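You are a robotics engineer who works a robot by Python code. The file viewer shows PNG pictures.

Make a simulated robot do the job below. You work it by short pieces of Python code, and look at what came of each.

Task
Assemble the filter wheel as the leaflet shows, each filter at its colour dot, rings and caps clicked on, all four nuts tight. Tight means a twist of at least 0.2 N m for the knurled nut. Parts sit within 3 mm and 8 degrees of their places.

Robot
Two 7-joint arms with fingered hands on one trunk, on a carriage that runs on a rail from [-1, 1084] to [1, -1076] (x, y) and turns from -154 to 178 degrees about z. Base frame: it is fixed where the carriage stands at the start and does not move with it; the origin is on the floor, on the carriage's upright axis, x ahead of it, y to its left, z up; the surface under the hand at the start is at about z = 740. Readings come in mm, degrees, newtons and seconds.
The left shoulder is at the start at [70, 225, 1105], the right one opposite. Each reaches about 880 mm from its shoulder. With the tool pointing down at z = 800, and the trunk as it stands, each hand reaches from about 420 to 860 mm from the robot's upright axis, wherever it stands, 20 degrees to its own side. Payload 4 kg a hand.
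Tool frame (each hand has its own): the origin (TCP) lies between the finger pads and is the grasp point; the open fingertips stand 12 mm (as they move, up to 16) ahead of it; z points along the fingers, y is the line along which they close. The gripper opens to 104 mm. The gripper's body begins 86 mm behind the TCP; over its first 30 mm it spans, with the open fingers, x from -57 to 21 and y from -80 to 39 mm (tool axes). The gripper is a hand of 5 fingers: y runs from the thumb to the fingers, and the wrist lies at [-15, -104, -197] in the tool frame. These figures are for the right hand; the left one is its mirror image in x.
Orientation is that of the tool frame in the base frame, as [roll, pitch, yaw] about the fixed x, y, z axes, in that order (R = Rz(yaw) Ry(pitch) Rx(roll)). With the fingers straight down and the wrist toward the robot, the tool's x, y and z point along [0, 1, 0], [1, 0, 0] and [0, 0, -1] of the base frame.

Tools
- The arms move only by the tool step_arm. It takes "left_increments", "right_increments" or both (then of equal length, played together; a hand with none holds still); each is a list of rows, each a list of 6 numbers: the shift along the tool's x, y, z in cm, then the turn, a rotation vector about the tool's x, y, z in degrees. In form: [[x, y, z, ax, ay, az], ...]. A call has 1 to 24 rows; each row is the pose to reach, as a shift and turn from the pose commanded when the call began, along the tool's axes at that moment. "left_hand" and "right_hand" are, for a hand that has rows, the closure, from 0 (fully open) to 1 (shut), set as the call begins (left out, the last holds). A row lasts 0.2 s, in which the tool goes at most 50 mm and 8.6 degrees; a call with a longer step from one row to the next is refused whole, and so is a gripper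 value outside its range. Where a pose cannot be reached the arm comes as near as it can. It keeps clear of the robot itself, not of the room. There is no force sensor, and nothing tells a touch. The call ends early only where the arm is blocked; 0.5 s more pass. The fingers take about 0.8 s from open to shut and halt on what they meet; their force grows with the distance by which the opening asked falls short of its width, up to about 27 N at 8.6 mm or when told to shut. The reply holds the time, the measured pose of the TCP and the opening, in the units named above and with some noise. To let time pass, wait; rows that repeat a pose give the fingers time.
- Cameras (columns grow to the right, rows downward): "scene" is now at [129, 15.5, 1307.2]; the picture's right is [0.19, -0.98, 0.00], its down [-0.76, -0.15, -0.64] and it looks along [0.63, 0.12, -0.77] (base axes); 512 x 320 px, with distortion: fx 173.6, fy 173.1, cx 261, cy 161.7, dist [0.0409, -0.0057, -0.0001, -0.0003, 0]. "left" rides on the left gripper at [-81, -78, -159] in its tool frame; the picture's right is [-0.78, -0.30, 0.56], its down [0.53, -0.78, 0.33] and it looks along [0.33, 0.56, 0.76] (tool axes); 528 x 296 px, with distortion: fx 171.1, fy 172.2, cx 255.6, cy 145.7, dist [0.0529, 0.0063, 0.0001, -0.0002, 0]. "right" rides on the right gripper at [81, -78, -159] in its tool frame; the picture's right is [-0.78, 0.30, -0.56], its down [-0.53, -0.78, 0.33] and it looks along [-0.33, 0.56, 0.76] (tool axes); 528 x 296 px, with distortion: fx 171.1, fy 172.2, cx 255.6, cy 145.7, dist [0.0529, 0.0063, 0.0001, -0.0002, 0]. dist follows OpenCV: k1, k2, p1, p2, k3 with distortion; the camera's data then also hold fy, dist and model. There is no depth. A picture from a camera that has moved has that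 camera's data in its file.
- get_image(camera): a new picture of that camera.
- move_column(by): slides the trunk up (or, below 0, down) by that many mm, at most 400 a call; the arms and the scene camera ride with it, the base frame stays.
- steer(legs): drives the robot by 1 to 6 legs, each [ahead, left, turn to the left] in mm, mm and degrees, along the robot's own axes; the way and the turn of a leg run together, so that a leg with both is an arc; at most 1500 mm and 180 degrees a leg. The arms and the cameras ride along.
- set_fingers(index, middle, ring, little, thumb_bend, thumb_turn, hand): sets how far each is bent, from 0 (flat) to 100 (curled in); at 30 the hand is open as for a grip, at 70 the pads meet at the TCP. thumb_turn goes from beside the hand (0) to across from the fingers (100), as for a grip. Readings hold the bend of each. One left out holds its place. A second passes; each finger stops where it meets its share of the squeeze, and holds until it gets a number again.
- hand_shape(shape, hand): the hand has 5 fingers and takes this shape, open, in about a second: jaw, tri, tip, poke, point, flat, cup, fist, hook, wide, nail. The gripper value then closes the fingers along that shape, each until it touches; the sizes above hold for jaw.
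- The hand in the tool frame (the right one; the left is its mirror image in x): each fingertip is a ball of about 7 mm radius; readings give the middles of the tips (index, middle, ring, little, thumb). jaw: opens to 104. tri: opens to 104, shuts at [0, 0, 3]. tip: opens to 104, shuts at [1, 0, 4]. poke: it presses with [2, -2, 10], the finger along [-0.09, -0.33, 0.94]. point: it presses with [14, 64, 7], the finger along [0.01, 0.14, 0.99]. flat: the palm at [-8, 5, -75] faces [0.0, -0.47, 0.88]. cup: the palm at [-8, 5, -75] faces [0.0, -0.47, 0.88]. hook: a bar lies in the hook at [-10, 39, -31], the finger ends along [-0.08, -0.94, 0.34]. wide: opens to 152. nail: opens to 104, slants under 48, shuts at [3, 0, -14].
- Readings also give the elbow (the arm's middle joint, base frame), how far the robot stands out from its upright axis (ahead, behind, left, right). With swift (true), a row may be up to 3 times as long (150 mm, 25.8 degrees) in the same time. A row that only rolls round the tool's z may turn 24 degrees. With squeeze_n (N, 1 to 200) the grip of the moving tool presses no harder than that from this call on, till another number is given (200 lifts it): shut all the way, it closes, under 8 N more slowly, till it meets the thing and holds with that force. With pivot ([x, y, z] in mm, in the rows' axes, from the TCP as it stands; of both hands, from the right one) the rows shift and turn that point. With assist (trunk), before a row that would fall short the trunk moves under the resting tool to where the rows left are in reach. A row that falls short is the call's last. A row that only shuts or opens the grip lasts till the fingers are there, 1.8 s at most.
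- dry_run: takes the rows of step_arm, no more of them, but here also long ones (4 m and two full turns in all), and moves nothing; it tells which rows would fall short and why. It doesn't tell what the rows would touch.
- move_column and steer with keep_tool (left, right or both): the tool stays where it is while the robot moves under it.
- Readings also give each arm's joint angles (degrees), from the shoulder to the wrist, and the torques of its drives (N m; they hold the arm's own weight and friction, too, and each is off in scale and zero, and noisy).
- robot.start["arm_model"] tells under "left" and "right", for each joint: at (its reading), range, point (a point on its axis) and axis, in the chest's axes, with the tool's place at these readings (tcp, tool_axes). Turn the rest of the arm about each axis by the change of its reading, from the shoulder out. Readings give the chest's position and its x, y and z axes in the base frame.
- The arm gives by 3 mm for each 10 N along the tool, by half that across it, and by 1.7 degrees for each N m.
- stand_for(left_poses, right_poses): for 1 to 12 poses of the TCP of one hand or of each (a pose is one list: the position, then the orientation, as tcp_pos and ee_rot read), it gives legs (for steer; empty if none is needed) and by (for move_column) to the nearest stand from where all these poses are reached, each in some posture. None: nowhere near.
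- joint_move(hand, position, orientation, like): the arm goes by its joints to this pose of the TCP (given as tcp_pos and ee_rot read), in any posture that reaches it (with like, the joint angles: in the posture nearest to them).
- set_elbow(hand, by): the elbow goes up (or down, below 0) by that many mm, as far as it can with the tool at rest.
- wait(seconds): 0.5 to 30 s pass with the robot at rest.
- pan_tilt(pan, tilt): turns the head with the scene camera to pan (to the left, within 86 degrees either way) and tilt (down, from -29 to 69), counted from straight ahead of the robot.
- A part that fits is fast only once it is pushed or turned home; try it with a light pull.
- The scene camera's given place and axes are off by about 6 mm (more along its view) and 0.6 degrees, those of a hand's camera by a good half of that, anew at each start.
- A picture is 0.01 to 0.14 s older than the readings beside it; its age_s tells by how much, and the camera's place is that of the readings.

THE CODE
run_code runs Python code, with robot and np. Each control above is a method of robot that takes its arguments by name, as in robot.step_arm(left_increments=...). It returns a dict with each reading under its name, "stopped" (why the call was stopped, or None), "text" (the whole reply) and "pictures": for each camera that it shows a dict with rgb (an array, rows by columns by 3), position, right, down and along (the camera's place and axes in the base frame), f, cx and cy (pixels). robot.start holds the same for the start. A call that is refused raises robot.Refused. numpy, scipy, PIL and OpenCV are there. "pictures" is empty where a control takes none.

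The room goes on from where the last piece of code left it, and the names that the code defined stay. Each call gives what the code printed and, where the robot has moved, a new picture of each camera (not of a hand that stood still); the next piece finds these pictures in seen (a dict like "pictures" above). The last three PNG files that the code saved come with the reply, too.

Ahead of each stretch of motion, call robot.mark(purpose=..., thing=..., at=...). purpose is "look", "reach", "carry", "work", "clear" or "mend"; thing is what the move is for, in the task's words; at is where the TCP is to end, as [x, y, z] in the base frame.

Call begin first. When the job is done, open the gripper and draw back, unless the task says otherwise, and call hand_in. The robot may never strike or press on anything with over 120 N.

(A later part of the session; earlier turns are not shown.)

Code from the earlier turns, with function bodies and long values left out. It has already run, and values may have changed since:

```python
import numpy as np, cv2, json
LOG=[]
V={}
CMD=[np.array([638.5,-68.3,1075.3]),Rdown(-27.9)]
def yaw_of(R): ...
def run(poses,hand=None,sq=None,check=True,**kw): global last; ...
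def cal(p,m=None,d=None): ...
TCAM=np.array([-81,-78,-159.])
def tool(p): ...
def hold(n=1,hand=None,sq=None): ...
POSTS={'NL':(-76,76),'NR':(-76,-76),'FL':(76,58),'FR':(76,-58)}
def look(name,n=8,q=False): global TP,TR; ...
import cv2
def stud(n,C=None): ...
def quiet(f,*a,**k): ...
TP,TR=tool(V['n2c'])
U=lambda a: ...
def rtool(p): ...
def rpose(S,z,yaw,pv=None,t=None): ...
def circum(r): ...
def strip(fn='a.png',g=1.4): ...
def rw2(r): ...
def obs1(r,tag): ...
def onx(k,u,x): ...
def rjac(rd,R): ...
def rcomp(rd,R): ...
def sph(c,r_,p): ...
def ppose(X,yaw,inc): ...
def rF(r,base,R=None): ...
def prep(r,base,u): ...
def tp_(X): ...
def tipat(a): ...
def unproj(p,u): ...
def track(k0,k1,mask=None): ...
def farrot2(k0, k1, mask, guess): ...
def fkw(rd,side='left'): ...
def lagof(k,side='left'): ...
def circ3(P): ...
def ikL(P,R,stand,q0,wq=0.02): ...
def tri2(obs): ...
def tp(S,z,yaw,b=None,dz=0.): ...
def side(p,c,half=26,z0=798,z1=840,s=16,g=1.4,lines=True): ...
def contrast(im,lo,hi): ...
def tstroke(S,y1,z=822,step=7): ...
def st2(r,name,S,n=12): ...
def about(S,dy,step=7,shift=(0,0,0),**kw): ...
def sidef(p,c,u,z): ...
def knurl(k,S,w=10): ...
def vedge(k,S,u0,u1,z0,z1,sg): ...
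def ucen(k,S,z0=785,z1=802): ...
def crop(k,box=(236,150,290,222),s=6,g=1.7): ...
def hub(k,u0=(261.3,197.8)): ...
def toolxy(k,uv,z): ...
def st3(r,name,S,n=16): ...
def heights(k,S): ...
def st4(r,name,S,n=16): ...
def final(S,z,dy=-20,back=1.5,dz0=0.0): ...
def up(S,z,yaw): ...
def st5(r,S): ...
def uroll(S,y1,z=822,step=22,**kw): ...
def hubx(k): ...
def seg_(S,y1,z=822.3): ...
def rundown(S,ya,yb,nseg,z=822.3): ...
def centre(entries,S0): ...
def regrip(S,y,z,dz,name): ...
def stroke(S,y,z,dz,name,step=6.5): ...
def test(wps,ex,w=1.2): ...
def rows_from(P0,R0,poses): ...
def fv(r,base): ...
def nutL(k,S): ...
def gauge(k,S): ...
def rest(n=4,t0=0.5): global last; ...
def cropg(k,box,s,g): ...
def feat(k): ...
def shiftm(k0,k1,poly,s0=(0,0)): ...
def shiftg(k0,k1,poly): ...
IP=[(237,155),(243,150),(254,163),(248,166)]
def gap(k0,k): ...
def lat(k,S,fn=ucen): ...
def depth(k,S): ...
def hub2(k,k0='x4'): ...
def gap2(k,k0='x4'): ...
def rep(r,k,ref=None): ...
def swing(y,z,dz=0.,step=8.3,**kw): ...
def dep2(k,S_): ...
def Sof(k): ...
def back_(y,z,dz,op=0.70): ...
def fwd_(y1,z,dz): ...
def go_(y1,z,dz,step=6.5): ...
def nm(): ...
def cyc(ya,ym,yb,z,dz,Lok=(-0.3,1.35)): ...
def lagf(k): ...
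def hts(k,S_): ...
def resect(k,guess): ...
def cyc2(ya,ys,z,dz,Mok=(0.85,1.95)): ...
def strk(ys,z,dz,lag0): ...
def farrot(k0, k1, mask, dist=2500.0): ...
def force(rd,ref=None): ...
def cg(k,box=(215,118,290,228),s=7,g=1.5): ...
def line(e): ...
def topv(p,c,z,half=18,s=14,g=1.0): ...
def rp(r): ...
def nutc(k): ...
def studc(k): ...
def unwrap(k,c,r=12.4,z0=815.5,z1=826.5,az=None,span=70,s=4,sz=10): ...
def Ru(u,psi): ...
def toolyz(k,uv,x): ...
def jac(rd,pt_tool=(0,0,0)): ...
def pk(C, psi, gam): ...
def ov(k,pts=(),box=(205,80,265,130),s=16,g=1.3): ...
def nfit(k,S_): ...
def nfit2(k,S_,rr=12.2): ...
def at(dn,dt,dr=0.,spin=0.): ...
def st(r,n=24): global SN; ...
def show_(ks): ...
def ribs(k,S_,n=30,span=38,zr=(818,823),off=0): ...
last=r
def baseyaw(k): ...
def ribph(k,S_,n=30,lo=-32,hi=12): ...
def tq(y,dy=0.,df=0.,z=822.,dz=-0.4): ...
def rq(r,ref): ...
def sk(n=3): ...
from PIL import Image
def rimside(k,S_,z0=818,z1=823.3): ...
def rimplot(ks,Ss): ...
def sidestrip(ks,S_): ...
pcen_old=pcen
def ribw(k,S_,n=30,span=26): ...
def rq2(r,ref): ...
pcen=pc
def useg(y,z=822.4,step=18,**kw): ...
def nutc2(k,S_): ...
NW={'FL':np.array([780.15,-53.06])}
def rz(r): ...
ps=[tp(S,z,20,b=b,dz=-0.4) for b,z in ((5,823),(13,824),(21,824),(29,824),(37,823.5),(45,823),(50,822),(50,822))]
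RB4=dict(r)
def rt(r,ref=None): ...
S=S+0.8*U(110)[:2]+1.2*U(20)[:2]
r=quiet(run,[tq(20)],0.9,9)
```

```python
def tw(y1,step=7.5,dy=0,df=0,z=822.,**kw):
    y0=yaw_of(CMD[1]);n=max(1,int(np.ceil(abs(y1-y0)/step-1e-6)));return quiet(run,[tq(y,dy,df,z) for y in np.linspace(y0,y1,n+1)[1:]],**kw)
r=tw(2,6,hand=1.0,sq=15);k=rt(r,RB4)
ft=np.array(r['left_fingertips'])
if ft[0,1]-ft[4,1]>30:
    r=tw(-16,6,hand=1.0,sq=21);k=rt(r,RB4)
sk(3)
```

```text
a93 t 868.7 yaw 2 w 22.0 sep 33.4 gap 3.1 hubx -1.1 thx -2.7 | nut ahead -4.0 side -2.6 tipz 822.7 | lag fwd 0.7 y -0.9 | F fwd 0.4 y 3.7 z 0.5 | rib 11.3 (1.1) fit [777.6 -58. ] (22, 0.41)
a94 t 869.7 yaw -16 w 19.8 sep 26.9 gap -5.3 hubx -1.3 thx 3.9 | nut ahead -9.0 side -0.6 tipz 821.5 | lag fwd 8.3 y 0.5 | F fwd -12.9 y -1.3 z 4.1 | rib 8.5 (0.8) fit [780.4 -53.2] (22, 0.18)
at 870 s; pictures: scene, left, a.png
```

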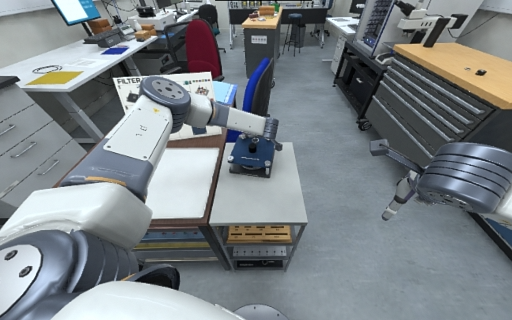

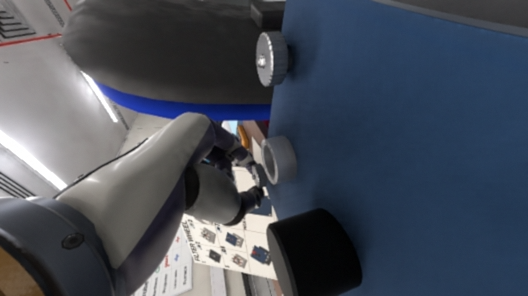

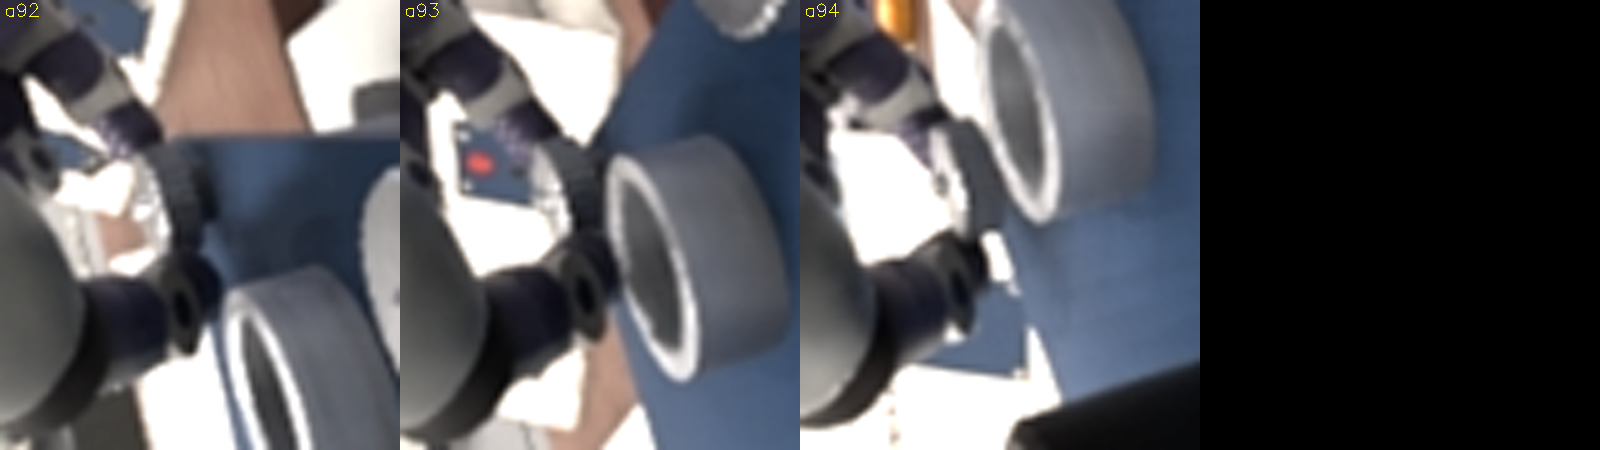

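```python
robot.mark(purpose='mend',thing='far-left knurled nut',at=tq(-16)[0].round().tolist())
r=quiet(run,[tq(-16,0,3),tq(-16,0,1.5),tq(-16),tq(-16)],0.67,200);k=rt(r,RB4);sk(3)
```

```text
a95 t 871.1 yaw -16 w 37.1 sep 50.4 gap 17.7 hubx -0.7 thx 0.0 | nut ahead -3.3 side 0.1 tipz 821.3 | lag fwd 0.4 y 1.2 | F fwd 0.5 y 1.0 z 0.5 | rib 10.6 (0.8) fit [780.8 -56.5] (64, 0.16)
at 871 s; pictures: scene, left, a.png
```

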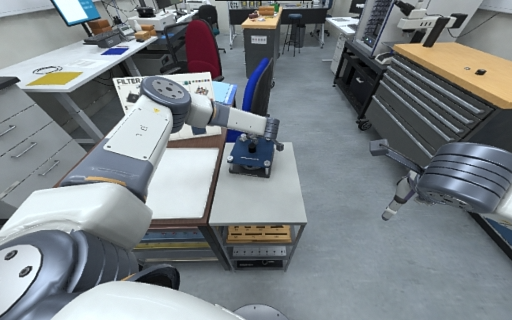

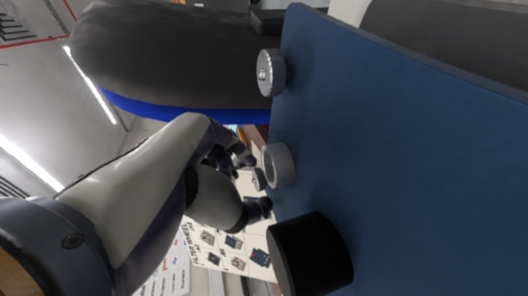

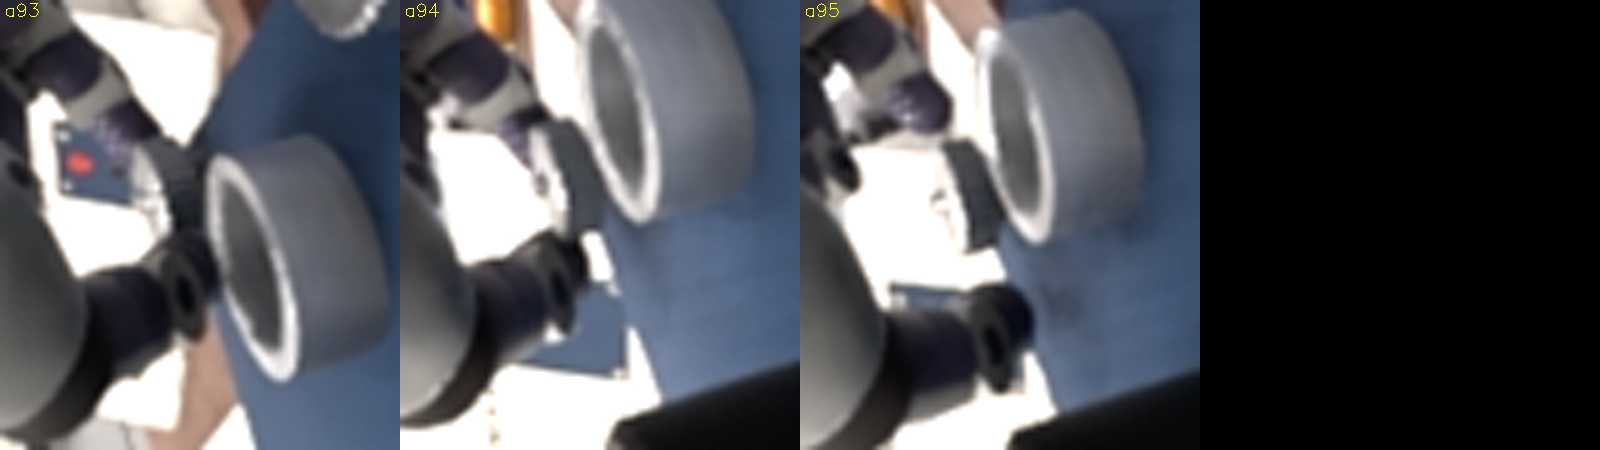

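```python
S=np.array([779.6,-55.5])
for b in (66,72):
  for y0 in (-96,-104,-112):
    ps=[tp(S,822,y,b=50) for y in np.linspace(-16,y0+8,9)[1:]]+[tp(S,822,y0+4,b=58),tp(S,822,y0,b=b)]+[tp(S,822,y,b=b) for y in np.linspace(y0,-146,8)[1:]]
    t=robot.dry_run(left_increments=rows_from(CMD[0],CMD[1],ps))['text'];P_,R_=tp(S,822,y0,b=b);print(b,y0,t.split('\n')[0][:150],'cam',(P_+R_@TCAM).round(0))
print({n:stud(n)[:2].round(0) for n in POSTS})
```

```text
66 -96 every row is in reach cam [607.  41. 814.]
66 -104 every row is in reach cam [622.  64. 814.]
66 -112 every row is in reach cam [641.  85. 814.]
72 -96 every row is in reach cam [609.  41. 795.]
72 -104 every row is in reach cam [624.  64. 795.]
72 -112 every row is in reach cam [642.  84. 795.]
{'NL': array([635.,  -9.]), 'NR': array([ 607., -157.]), 'FL': array([780., -54.]), 'FR': array([ 759., -168.])}
at 871 s; pictures: scene
```

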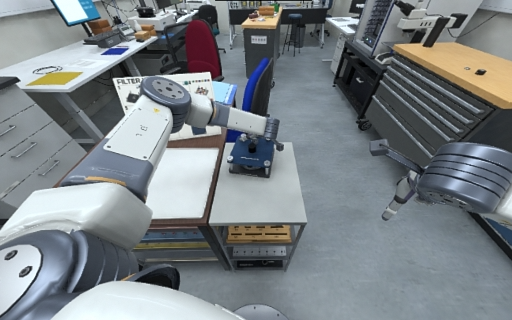

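```python
BT=66
robot.mark(purpose='reach',thing='far-left knurled nut',at=tq(-108)[0].round().tolist())
ps=[tp(S,822.3,y,b=50,dz=-0.4) for y in np.linspace(-16,-96,11)[1:]]+[tp(S,822.3,y,b=b,dz=-0.4) for y,b in ((-102,54),(-106,60),(-108,66),(-108,66))]
r=quiet(run,ps);RB4=dict(r);k=rq2(r,RB4);sk(2)
```

```text
a96 t 874.4 yaw -108 w 36.5 | push y 0.0 fwd 0.0 down 0.0 | lag y -0.2 fwd 0.3 z -0.5 | post 0.7 L 2.15 ix 3.72 hub -4.80 -3.22 gap 6.94 [-0.9, 25.1, 4.8] [0.0, -25.3, 2.9]
     D 1.76 rib (2.1, 0.8) sc 1.4
at 874 s; pictures: scene, left, a.png
```

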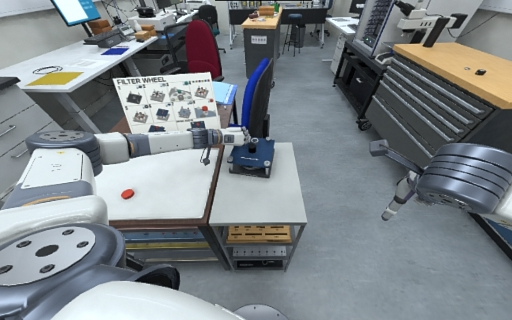

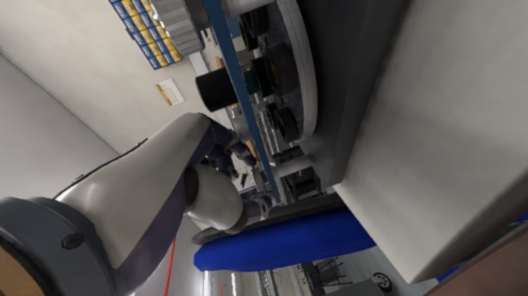

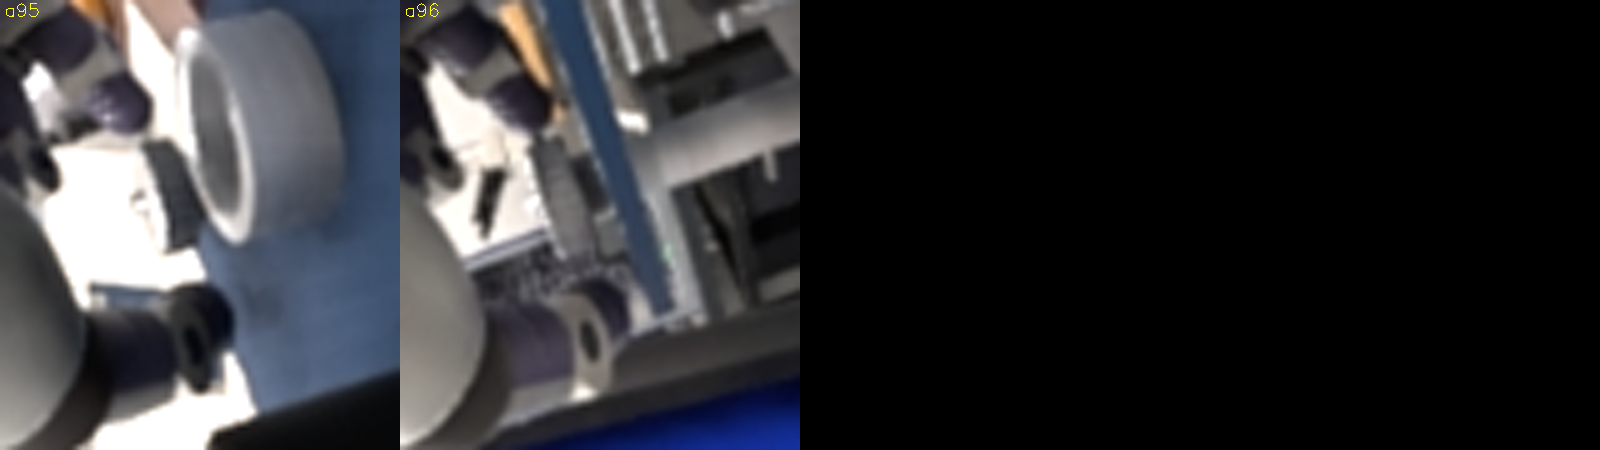

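```python
robot.mark(purpose='work',thing='far-left knurled nut',at=tq(-140)[0].round().tolist())
r=quiet(run,[tq(-108)],0.9,9);k=rq2(r,RB4)
def sidestrip(ks,S_):
    o=[]
    for k in ks:
        p=cal(V[k]);u=np.arange(-20,20,0.1);z=np.arange(832,780,-0.1);ch=[]
        for c_ in range(3):
            q=dict(p);q['rgb']=np.repeat(p['rgb'][...,c_:c_+1],3,2);ch.append(sidef(q,S_,u,z))
        I=np.uint8(np.clip((np.dstack(ch).clip(0)/200)**0.8*255,0,255)).copy();c,w=pcen(k,S_);c2,w2=pcen_old(k,S_)
        for x in (c-w/2,c+w/2):cv2.line(I,(int((x+20)*10),160),(int((x+20)*10),230),(255,0,0),1)
        for x in (c2-w2/2,c2+w2/2):cv2.line(I,(int((x+20)*10),300),(int((x+20)*10),500),(255,255,0),1)
        cv2.putText(I,'%s %.1f %.1f'%(k,c,c2),(3,14),0,0.5,(255,0,0));o.append(I)
    Image.fromarray(np.concatenate(o,1)).save('a.png')
sidestrip(['a96',k],S)
```

```text
a97 t 875.7 yaw -108 w 22.5 | push y 1.2 fwd -1.5 down -0.9 | lag y -0.8 fwd 0.6 z -0.3 | post -0.0 L 2.08 ix 1.85 hub 0.58 -1.84 gap 3.68 [-0.9, 16.5, 3.0] [0.0, -18.1, 2.6]
     D 2.07 rib (2.0, 0.8) sc 0.9
at 876 s; pictures: scene, left, a.png
```

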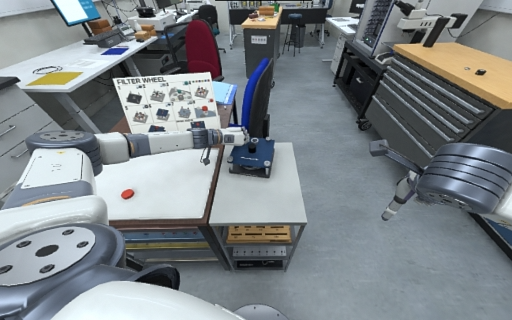

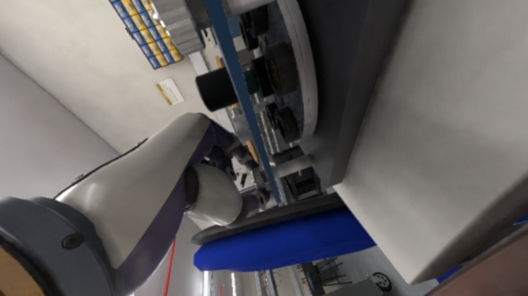

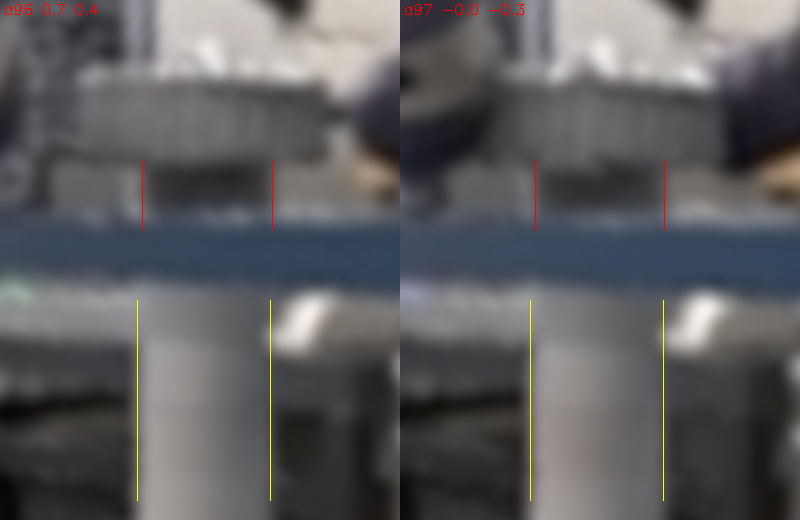

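```python
S=S-1.0*U(-18)[:2]
for sq in (14,20,200):
    r=quiet(run,[tq(-108)],1.0,sq);k=rq2(r,RB4)
    ft=np.array(r['left_fingertips'])
    if ft[0,1]-ft[4,1]<28:break
sk(4)
```

```text
a98 t 876.5 yaw -108 w 20.1 | push y 1.4 fwd -1.6 down 0.6 | lag y -0.8 fwd 1.1 z -0.5 | post -0.4 L 1.97 ix 0.86 hub 0.46 -1.32 gap 2.18 [-0.5, 16.0, 3.5] [0.0, -18.1, 2.6]
     D 2.34 rib (1.5, 1.0) sc 0.6
a99 t 877.3 yaw -108 w 14.3 | push y -6.4 fwd 7.8 down 1.6 | lag y 6.6 fwd -2.7 z -0.7 | post 0.6 L -7.30 ix 3.79 hub 1.75 4.22 gap -0.43 [-3.0, 5.6, 1.2] [5.3, 3.1, -4.3]
     D -13.71 rib (9.6, 2.3) sc 0.1
at 877 s; pictures: scene, left, a.png
```

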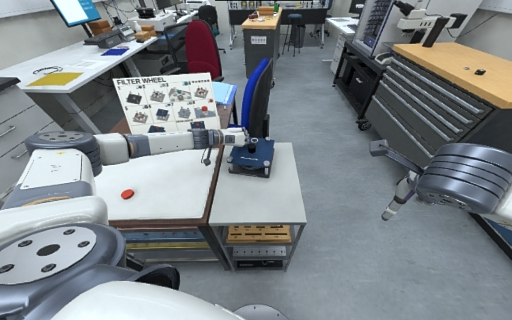

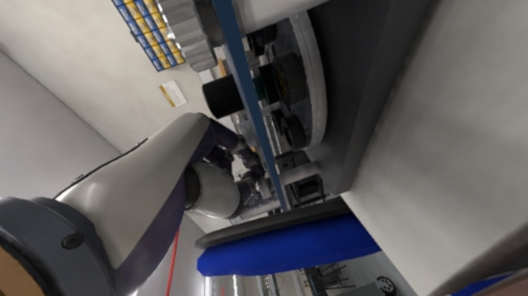

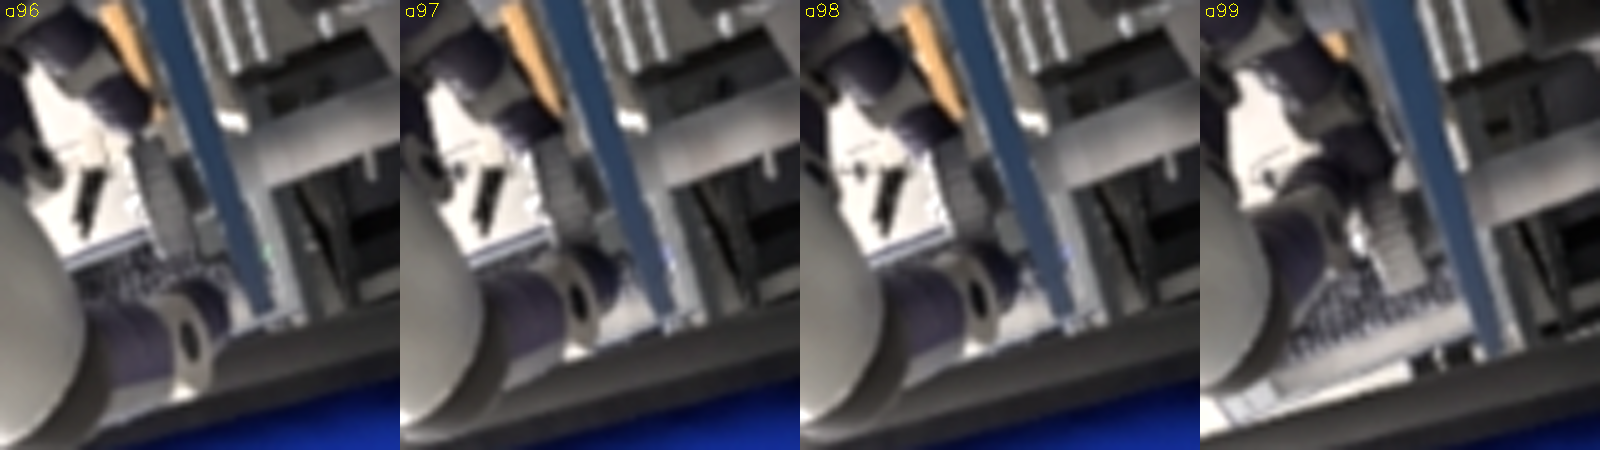

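```python
robot.mark(purpose='mend',thing='far-left knurled nut',at=tq(-108,z=820)[0].round().tolist())
r=quiet(run,[tq(-108,1,-1,z) for z in (823.5,824,824,823,821.5)]+[tq(-108,0,0,820.3)],0.67,200);k=rq2(r,RB4);sidestrip(['a97','a98','a99',k],S)
```

```text
a100 t 879.1 yaw -108 w 38.0 | push y -18.7 fwd 7.9 down 13.7 | lag y 16.1 fwd -5.3 z 10.3 | post 1.8 L -18.00 ix 7.68 hub 2.70 -2.47 gap 10.15 [-0.9, 24.0, 4.4] [-0.4, -13.7, 0.0]
     D -22.16 rib (4.7, 3.2) sc 1.3
at 879 s; pictures: scene, left, a.png
```

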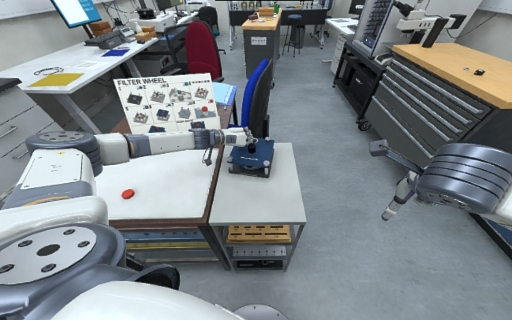

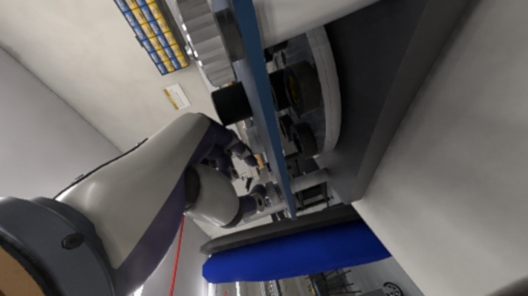

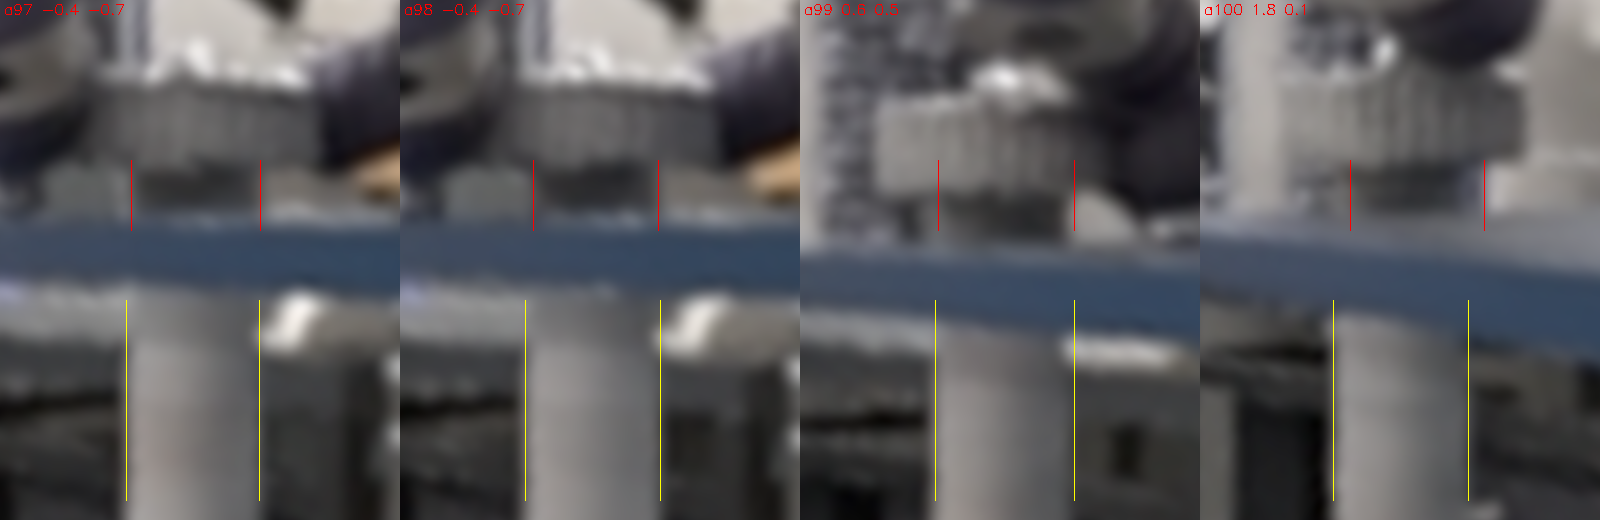

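```python
r=quiet(run,[tq(-108,a,b,z) for a,b,z in ((10,-3,828),(13,-4,835),(10,-3,841),(3,-1,841),(0,0,839))]);k=rq2(r,RB4);sidestrip(['a97',k],S)
```

```text
a101 t 880.6 yaw -108 w 34.6 | push y -0.1 fwd -0.2 down -0.5 | lag y -1.4 fwd 0.8 z -0.3 | post -1.3 L -2.76 ix 7.73 hub -4.98 -3.90 gap 11.63 [0.0, 24.3, 3.9] [0.2, -25.4, 2.7]
     D -5.82 rib (11.1, 1.2) sc 2.0
at 881 s; pictures: scene, right, left, a.png
```

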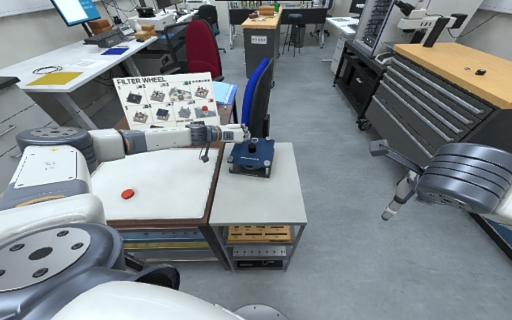

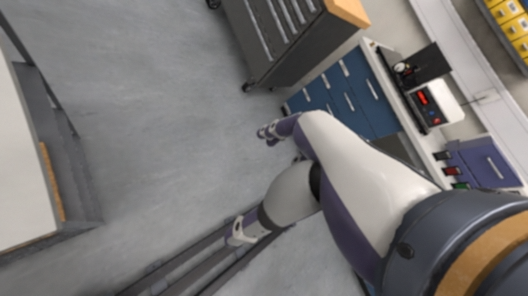

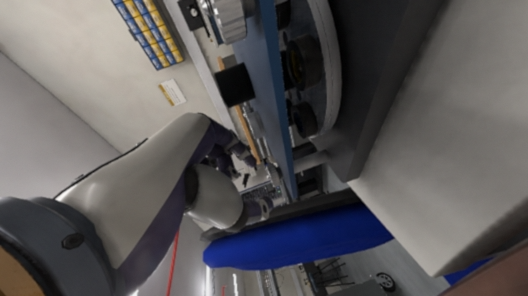

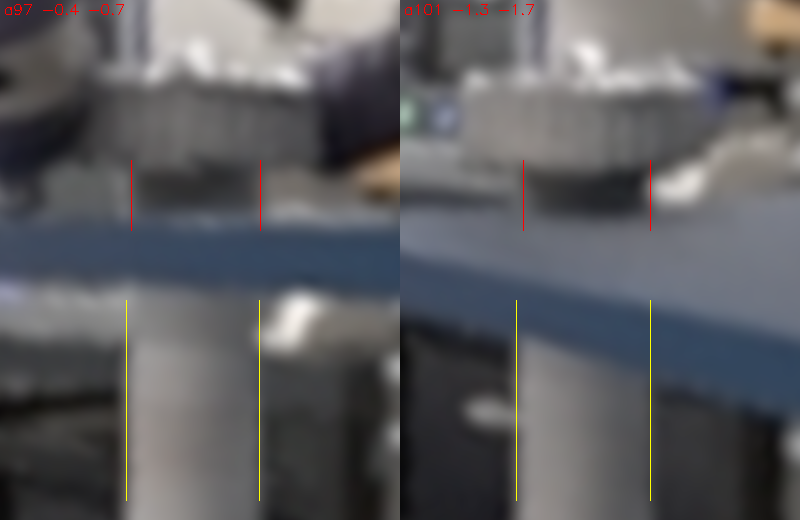

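```python
S=S-0.6*U(-108)[:2]
robot.mark(purpose='reach',thing='far-left knurled nut',at=tq(-108,z=820)[0].round().tolist())
r=quiet(run,[tq(-108,0,0,z) for z in (832,825,820.5,819.8)]);RB4=dict(r)
r=quiet(hold,1,0.9,9);k=rq2(r,RB4);sidestrip(['a97',k],S)
```

```text
a102 t 882.9 yaw -108 w 20.6 | push y 0.2 fwd -1.1 down -0.1 | lag y -0.6 fwd 1.2 z -0.3 | post -0.8 L 1.16 ix 0.32 hub 0.36 -1.98 gap 2.29 [-0.3, 15.5, 4.0] [0.1, -17.8, 2.7]
     D 2.49 rib (6.2, 1.6) sc 0.6
at 883 s; pictures: scene, left, a.png
```

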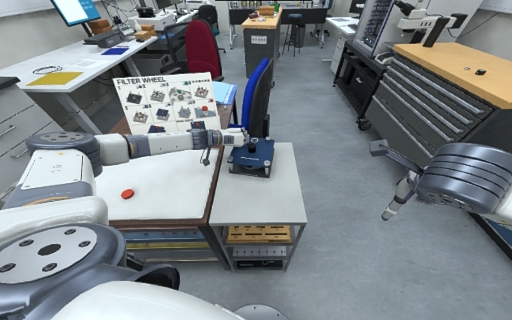

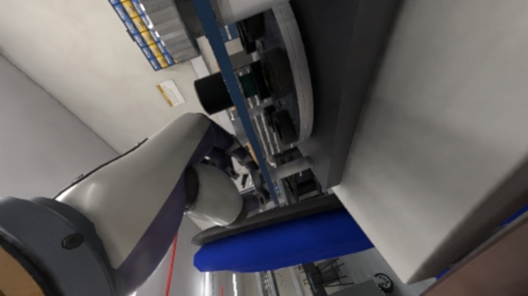

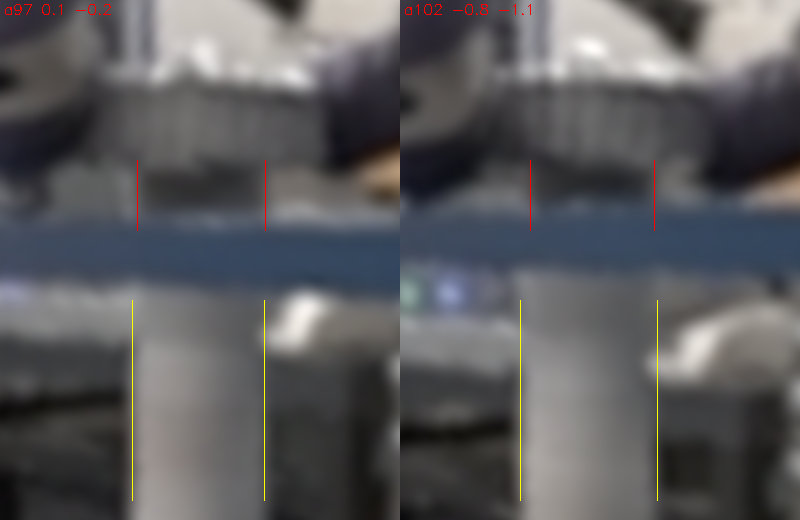

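```python
S=S-1.2*U(-18)[:2];ZG=819.8
robot.mark(purpose='work',thing='far-left knurled nut',at=tq(-140,z=ZG)[0].round().tolist())
r=quiet(run,[tq(y,0,0,ZG) for y in (-108,-108,-108.5,-111,-115,-115)],1.0,200);k=rq2(r,RB4);sidestrip(['a102',k],S)
```

```text
a103 t 884.2 yaw -115 w 16.0 | push y 2.4 fwd -1.8 down 0.6 | lag y -1.7 fwd 0.5 z -0.9 | post -2.3 L 1.07 ix -0.11 hub 0.24 0.19 gap -0.30 [0.0, 16.3, 3.1] [1.0, -16.6, 3.0]
     D 1.00 rib (5.1, 2.4) sc 1.6
at 884 s; pictures: scene, left, a.png
```

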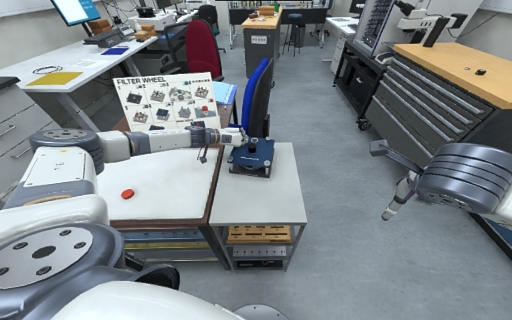

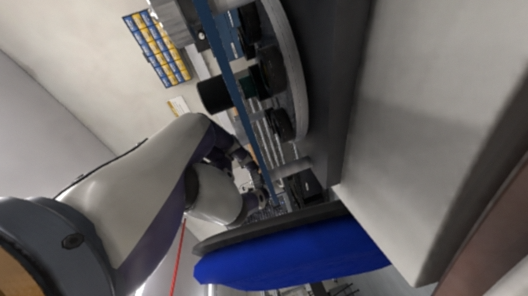

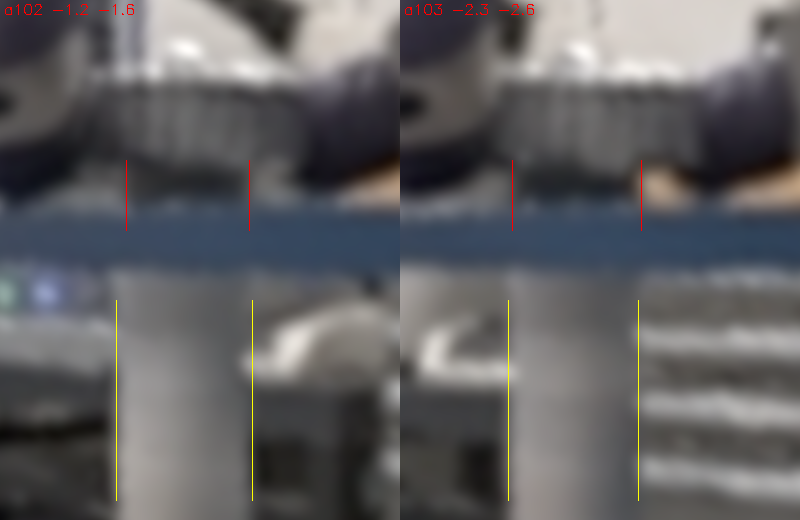

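```python
r=quiet(run,[tq(-115,0,0,ZG)],1.0,27);k=rq2(r,RB4);print(r['left_bend']);sidestrip(['a103',k],S)
```

```text
a104 t 884.8 yaw -115 w 16.0 | push y 2.2 fwd -2.2 down 0.8 | lag y -1.7 fwd 0.8 z -0.9 | post -2.5 L 1.31 ix -0.19 hub 0.22 0.18 gap -0.37 [0.5, 15.6, 4.8] [1.0, -16.6, 3.0]
     D 1.32 rib (5.1, 3.1) sc 5.7
[63.0, 100.0, 100.0, 100.0, 62.0, 100.0]
at 885 s; pictures: scene, a.png
```

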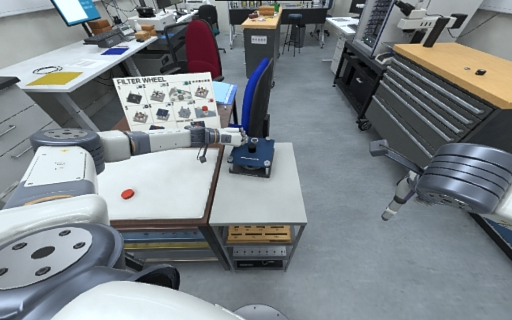

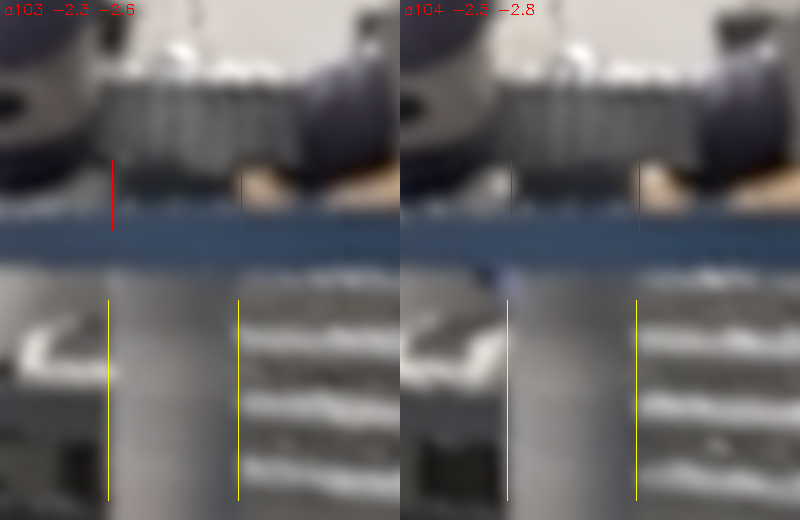

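```python
def sf(**kw):
    global last
    r=robot.set_fingers(hand='left',**kw);last=r;LOG.append(dict(r={k:v for k,v in r.items() if k!='pictures'},cmd=(CMD[0].copy(),CMD[1].copy())));return r
r=sf(thumb_bend=80);k=rq2(r,RB4);print(r['left_bend'],r['left_shape'],r['stopped']);print(r['text'][:300]);sidestrip(['a104',k],S)
```

```text
a105 t 885.6 yaw -115 w 18.9 | push y -7.1 fwd -4.2 down -0.3 | lag y 6.0 fwd 3.6 z 0.6 | post -1.4 L -5.79 ix -4.96 hub 0.56 -4.29 gap -0.66 [-2.6, 8.2, 1.8] [0.7, -25.4, 6.2]
     D 1.61 rib (6.0, 0.9) sc 2.2
[70.0, 100.0, 100.0, 100.0, 69.0, 100.0] fingers None
time_s: 885.6
left_tcp_pos: [775.2, -59.4, 822.0]
left_ee_rot: [178.8, -66.2, -24.3]
left_gripper_width: 18.9
left_shape: fingers
left_bend: [70.0, 100.0, 100.0, 100.0, 69.0, 100.0]
left_fingertips: [[-2.6, 8.2, 1.8], [7.9, -3.3, -58.9], [24.6, -4.7, -64.8], [36.7, -6.0, -70.0], [0.7, -25.4, 6.2]]
l
at 886 s; pictures: scene, left, a.png
```

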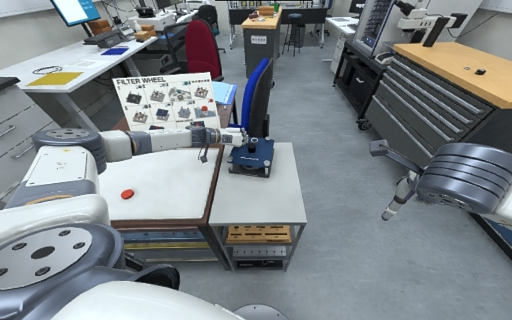

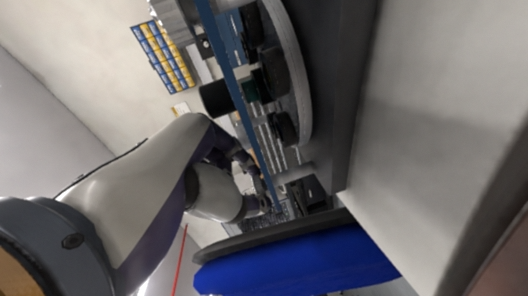

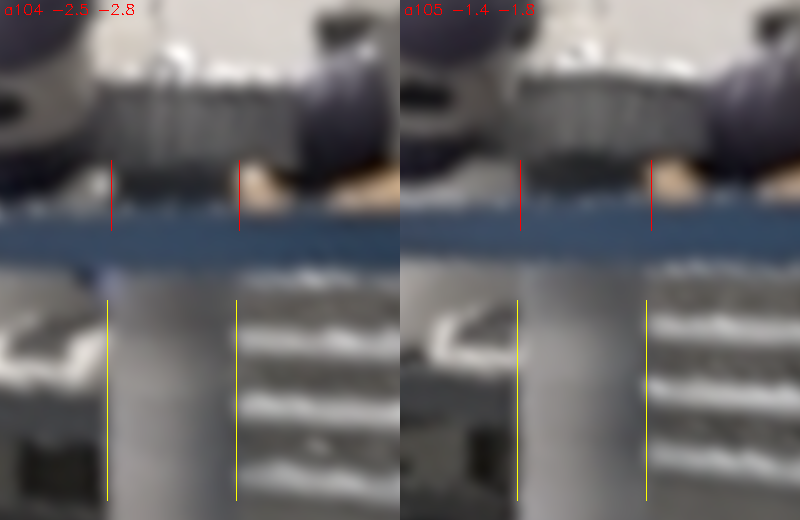

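```python
r=quiet(run,[tq(-115,a,b,ZG) for a,b in ((4,1),(8,2),(8,2))]);k=rq2(r,RB4);print(r['left_bend']);sidestrip(['a104','a105',k],S)
```

```text
a106 t 886.4 yaw -115 w 18.9 | push y -0.3 fwd -3.2 down -0.2 | lag y 0.1 fwd 1.8 z 0.2 | post -1.0 L -8.32 ix -5.90 hub 0.34 -5.15 gap -0.75 [-1.1, 5.4, 1.1] [2.0, -28.4, 6.4]
     D 0.53 rib (6.6, 0.5) sc 2.7
[71.0, 100.0, 100.0, 100.0, 69.0, 100.0]
at 886 s; pictures: scene, left, a.png
```

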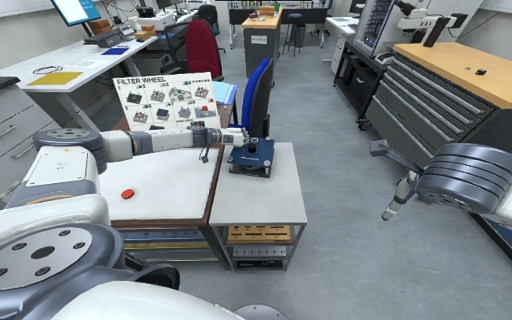

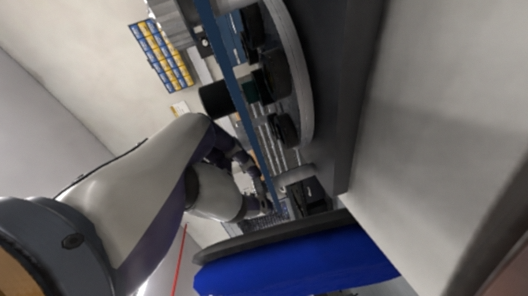

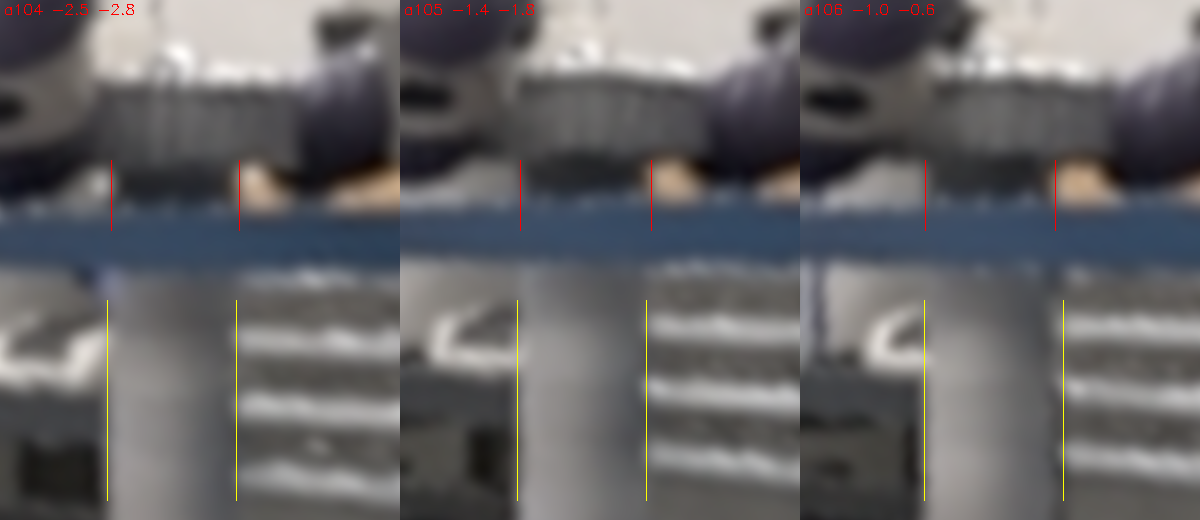

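```python
robot.mark(purpose='look',thing='pad friction on the far-left knurled nut',at=CMD[0].round().tolist())
def rf(r):
    k=nm();look(k,16,q=True);y=yaw_of(CMD[1]);F=CMD[1]@force(r,RB4)[0];lag=(np.array(r['left_tcp_pos'])+TP)/2-CMD[0];ft=np.array(r['left_fingertips']);T,R_=tool(V[k])
    c,w=pcen_old(k,S);top=vedge(k,S,c-5,c+5,820,829,1)[0]
    print('%s t %.1f F on hand y %.1f fwd %.1f z %.1f | lag y %.1f fwd %.1f z %.1f | index'%(k,r['time_s'],F@U(y),F@U(y+90),F[2],lag@U(y),lag@U(y+90),lag[2]),ft[0],'world',(T+R_@ft[0]-np.r_[S,0]).round(1),'thumb',ft[4],r['left_bend'][0],'post %.1f top %.1f'%(c,top));return k
rf(last)
r=sf(thumb_bend=45);k=rf(r);sidestrip(['a106',k],S)
```

```text
a107 t 886.4 F on hand y 0.3 fwd 3.2 z -0.2 | lag y 0.1 fwd 1.8 z 0.2 | index [-1.1  5.4  1.1] world [ -5.  -13.5 820. ] thumb [  2.  -28.4   6.4] 71.0 post -0.6 top 824.4
a108 t 887.5 F on hand y 2.0 fwd 0.8 z -0.7 | lag y 0.8 fwd 0.6 z 0.3 | index [-1.6  7.9  2.1] world [ -5.4 -15.6 819.2] thumb [  3.6 -53.3   2.3] 71.0 post -1.5 top 824.3
at 887 s; pictures: scene, left, a.png
```

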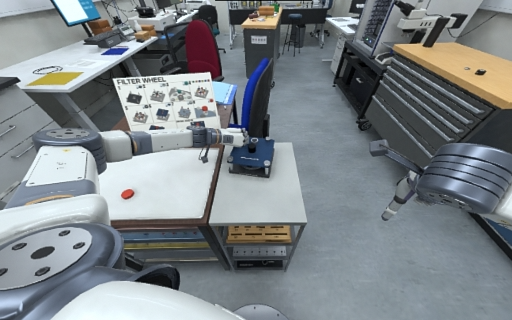

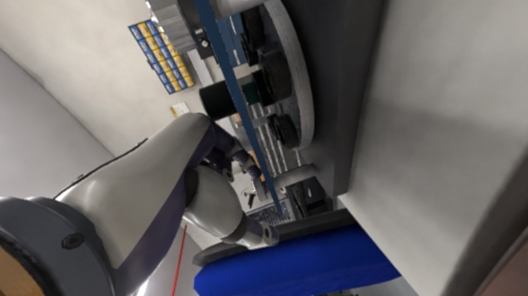

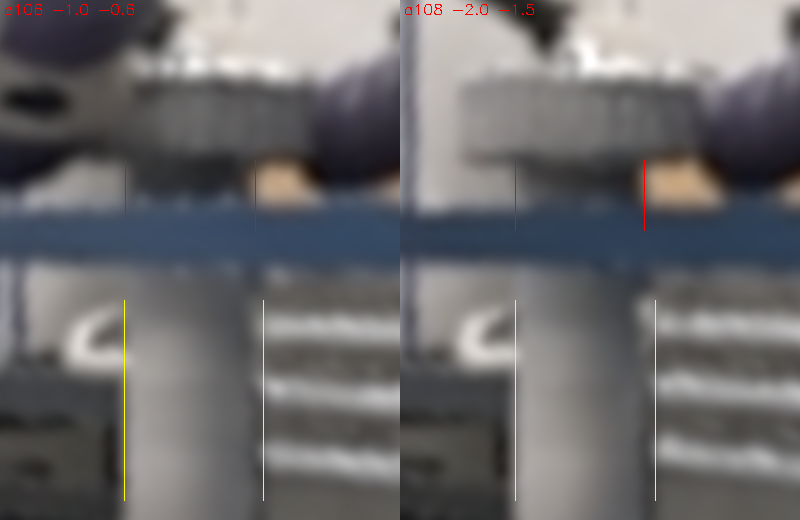

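```python
r=quiet(run,[tq(-115,a,b,ZG) for a,b in ((4,1.5),(0,0.8),(-3.5,0.3),(-3.5,0.3))]);k=rf(r);ks=[k]
for z in (823.3,826.3):
    r=quiet(run,[tq(-115,-3.5,0.3,z)]*3);k=rf(r);ks.append(k)
    if (TP+TR@np.array(r['left_fingertips'][0]))[2]>822.3:break
sidestrip(['a108']+ks,S)
```

```text
a109 t 888.3 F on hand y 6.9 fwd -0.5 z -0.6 | lag y 4.8 fwd 0.2 z -0.1 | index [-1.4 14.2  4.3] world [ -5.  -14.5 818.1] thumb [  5.5 -53.6   2.4] 64.0 post -2.5 top 824.2
a110 t 889.0 F on hand y 7.3 fwd -0.4 z -3.4 | lag y 2.7 fwd -0.4 z -0.7 | index [-2.1 15.4  4.3] world [ -5.3 -12.5 820.2] thumb [  5.5 -53.6   2.4] 64.0 post -3.8 top 825.0
a111 t 889.7 F on hand y 6.8 fwd -0.1 z -3.3 | lag y 4.0 fwd 0.8 z -1.4 | index [-2.1 15.4  4.3] world [ -6.2 -14.8 822.7] thumb [  5.5 -53.6   2.4] 64.0 post -1.3 top 824.9
at 890 s; pictures: scene, left, a.png
```

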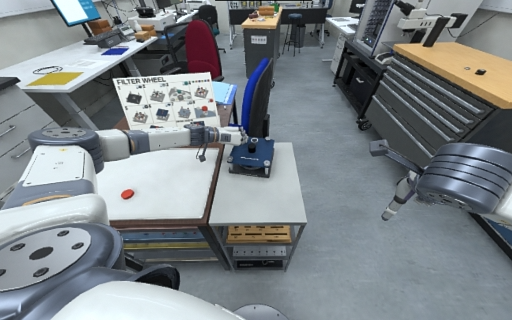

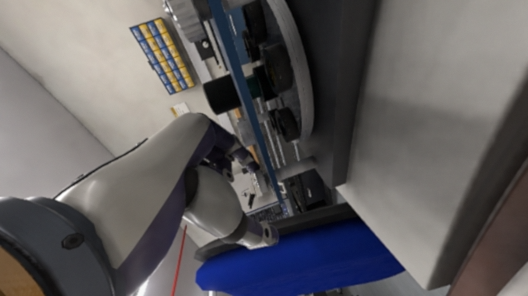

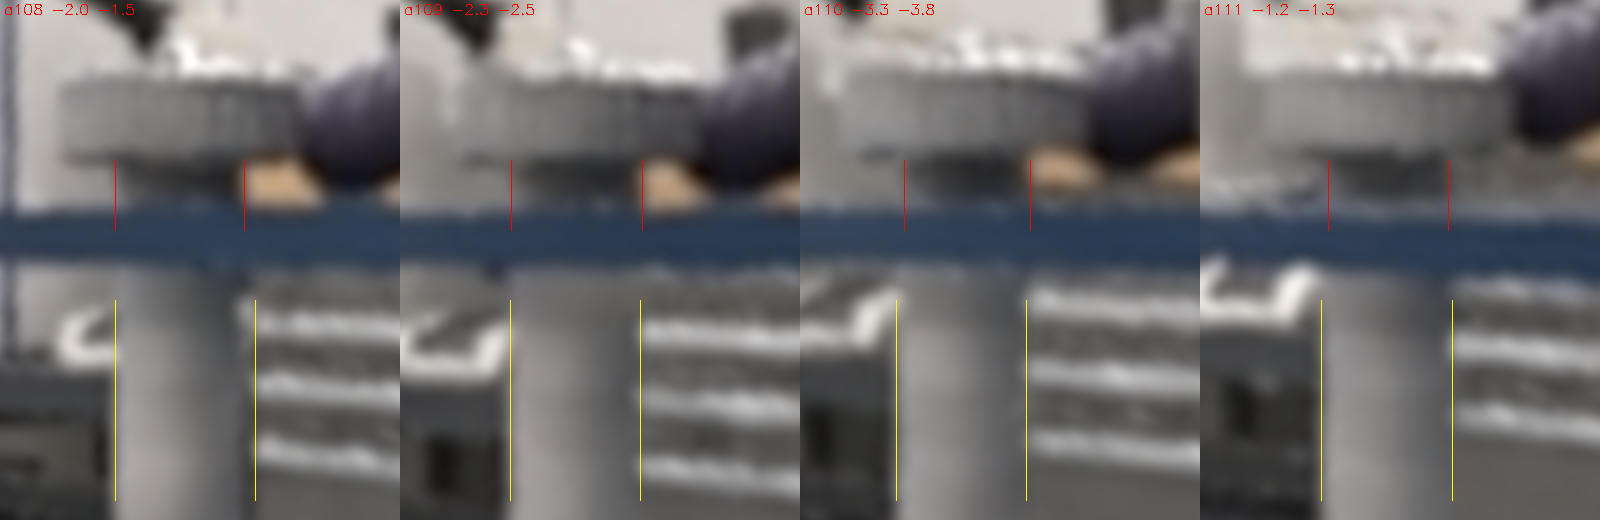

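```python
r=quiet(run,[tq(-115,-4.5,0.3,z) for z in (823,820.3,820.3)]);k=rf(r);ks=[k]
r=quiet(run,[tq(-115,-4.5,0.3,z) for z in (818.3,818.3,818.3)]);k=rf(r);ks.append(k)
for q in ['a96','a97','a98','a101','a102','a103','a104','a105','a106','a108','a109','a110','a111']+ks:
    c1=pcen(q,S)[0];r1=ribw(q,S);pc=pcen;pcen=pcen_old;r2=ribw(q,S);c2=pcen(q,S)[0];pcen=pc;print(q,'hub %.1f'%c1,r1,'post %.1f'%c2,r2)
sidestrip(['a111']+ks,S)
```

```text
a112 t 890.4 F on hand y 7.0 fwd -0.7 z 1.2 | lag y 3.9 fwd 1.1 z 1.3 | index [-1.5 15.1  4.5] world [ -4.3 -14.1 819.8] thumb [  5.5 -53.6   2.4] 63.0 post -2.4 top 823.6
a113 t 891.1 F on hand y 6.8 fwd -0.5 z 3.0 | lag y 5.5 fwd 1.2 z 2.1 | index [-1.5 15.1  4.5] world [ -4.3 -15.1 818.8] thumb [  5.5 -53.6   2.4] 63.0 post -1.7 top 823.8
a96 hub 0.4 (1.9, 0.8) post 0.1 (3.1, 0.8)
a97 hub -0.4 (1.9, 0.8) post -0.6 (3.0, 0.9)
a98 hub -0.4 (1.5, 1.1) post -0.7 (2.6, 1.0)
a101 hub -1.1 (10.7, 1.2) post -1.6 (0.9, 1.2)
a102 hub -1.2 (6.2, 1.7) post -1.6 (7.5, 1.9)
a103 hub -2.3 (5.1, 2.4) post -2.6 (6.3, 2.4)
a104 hub -2.5 (5.1, 3.1) post -2.8 (6.5, 3.1)
a105 hub -1.4 (6.0, 0.9) post -1.8 (7.5, 0.9)
a106 hub -1.0 (6.6, 0.5) post -0.6 (5.5, 0.5)
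a108 hub -2.0 (11.7, 1.0) post -1.5 (9.1, 1.2)
a109 hub -2.3 (0.2, 0.6) post -2.5 (0.9, 0.6)
a110 hub -3.3 (8.5, 0.5) post -3.8 (11.6, 0.4)
a111 hub -1.2 (11.7, 1.0) post -1.3 (0.3, 1.0)
a112 hub -1.7 (9.6, 0.7) post -2.4 (1.8, 0.4)
a113 hub -1.3 (6.7, 1.6) post -1.7 (8.3, 1.6)
at 891 s; pictures: scene, left, a.png
```

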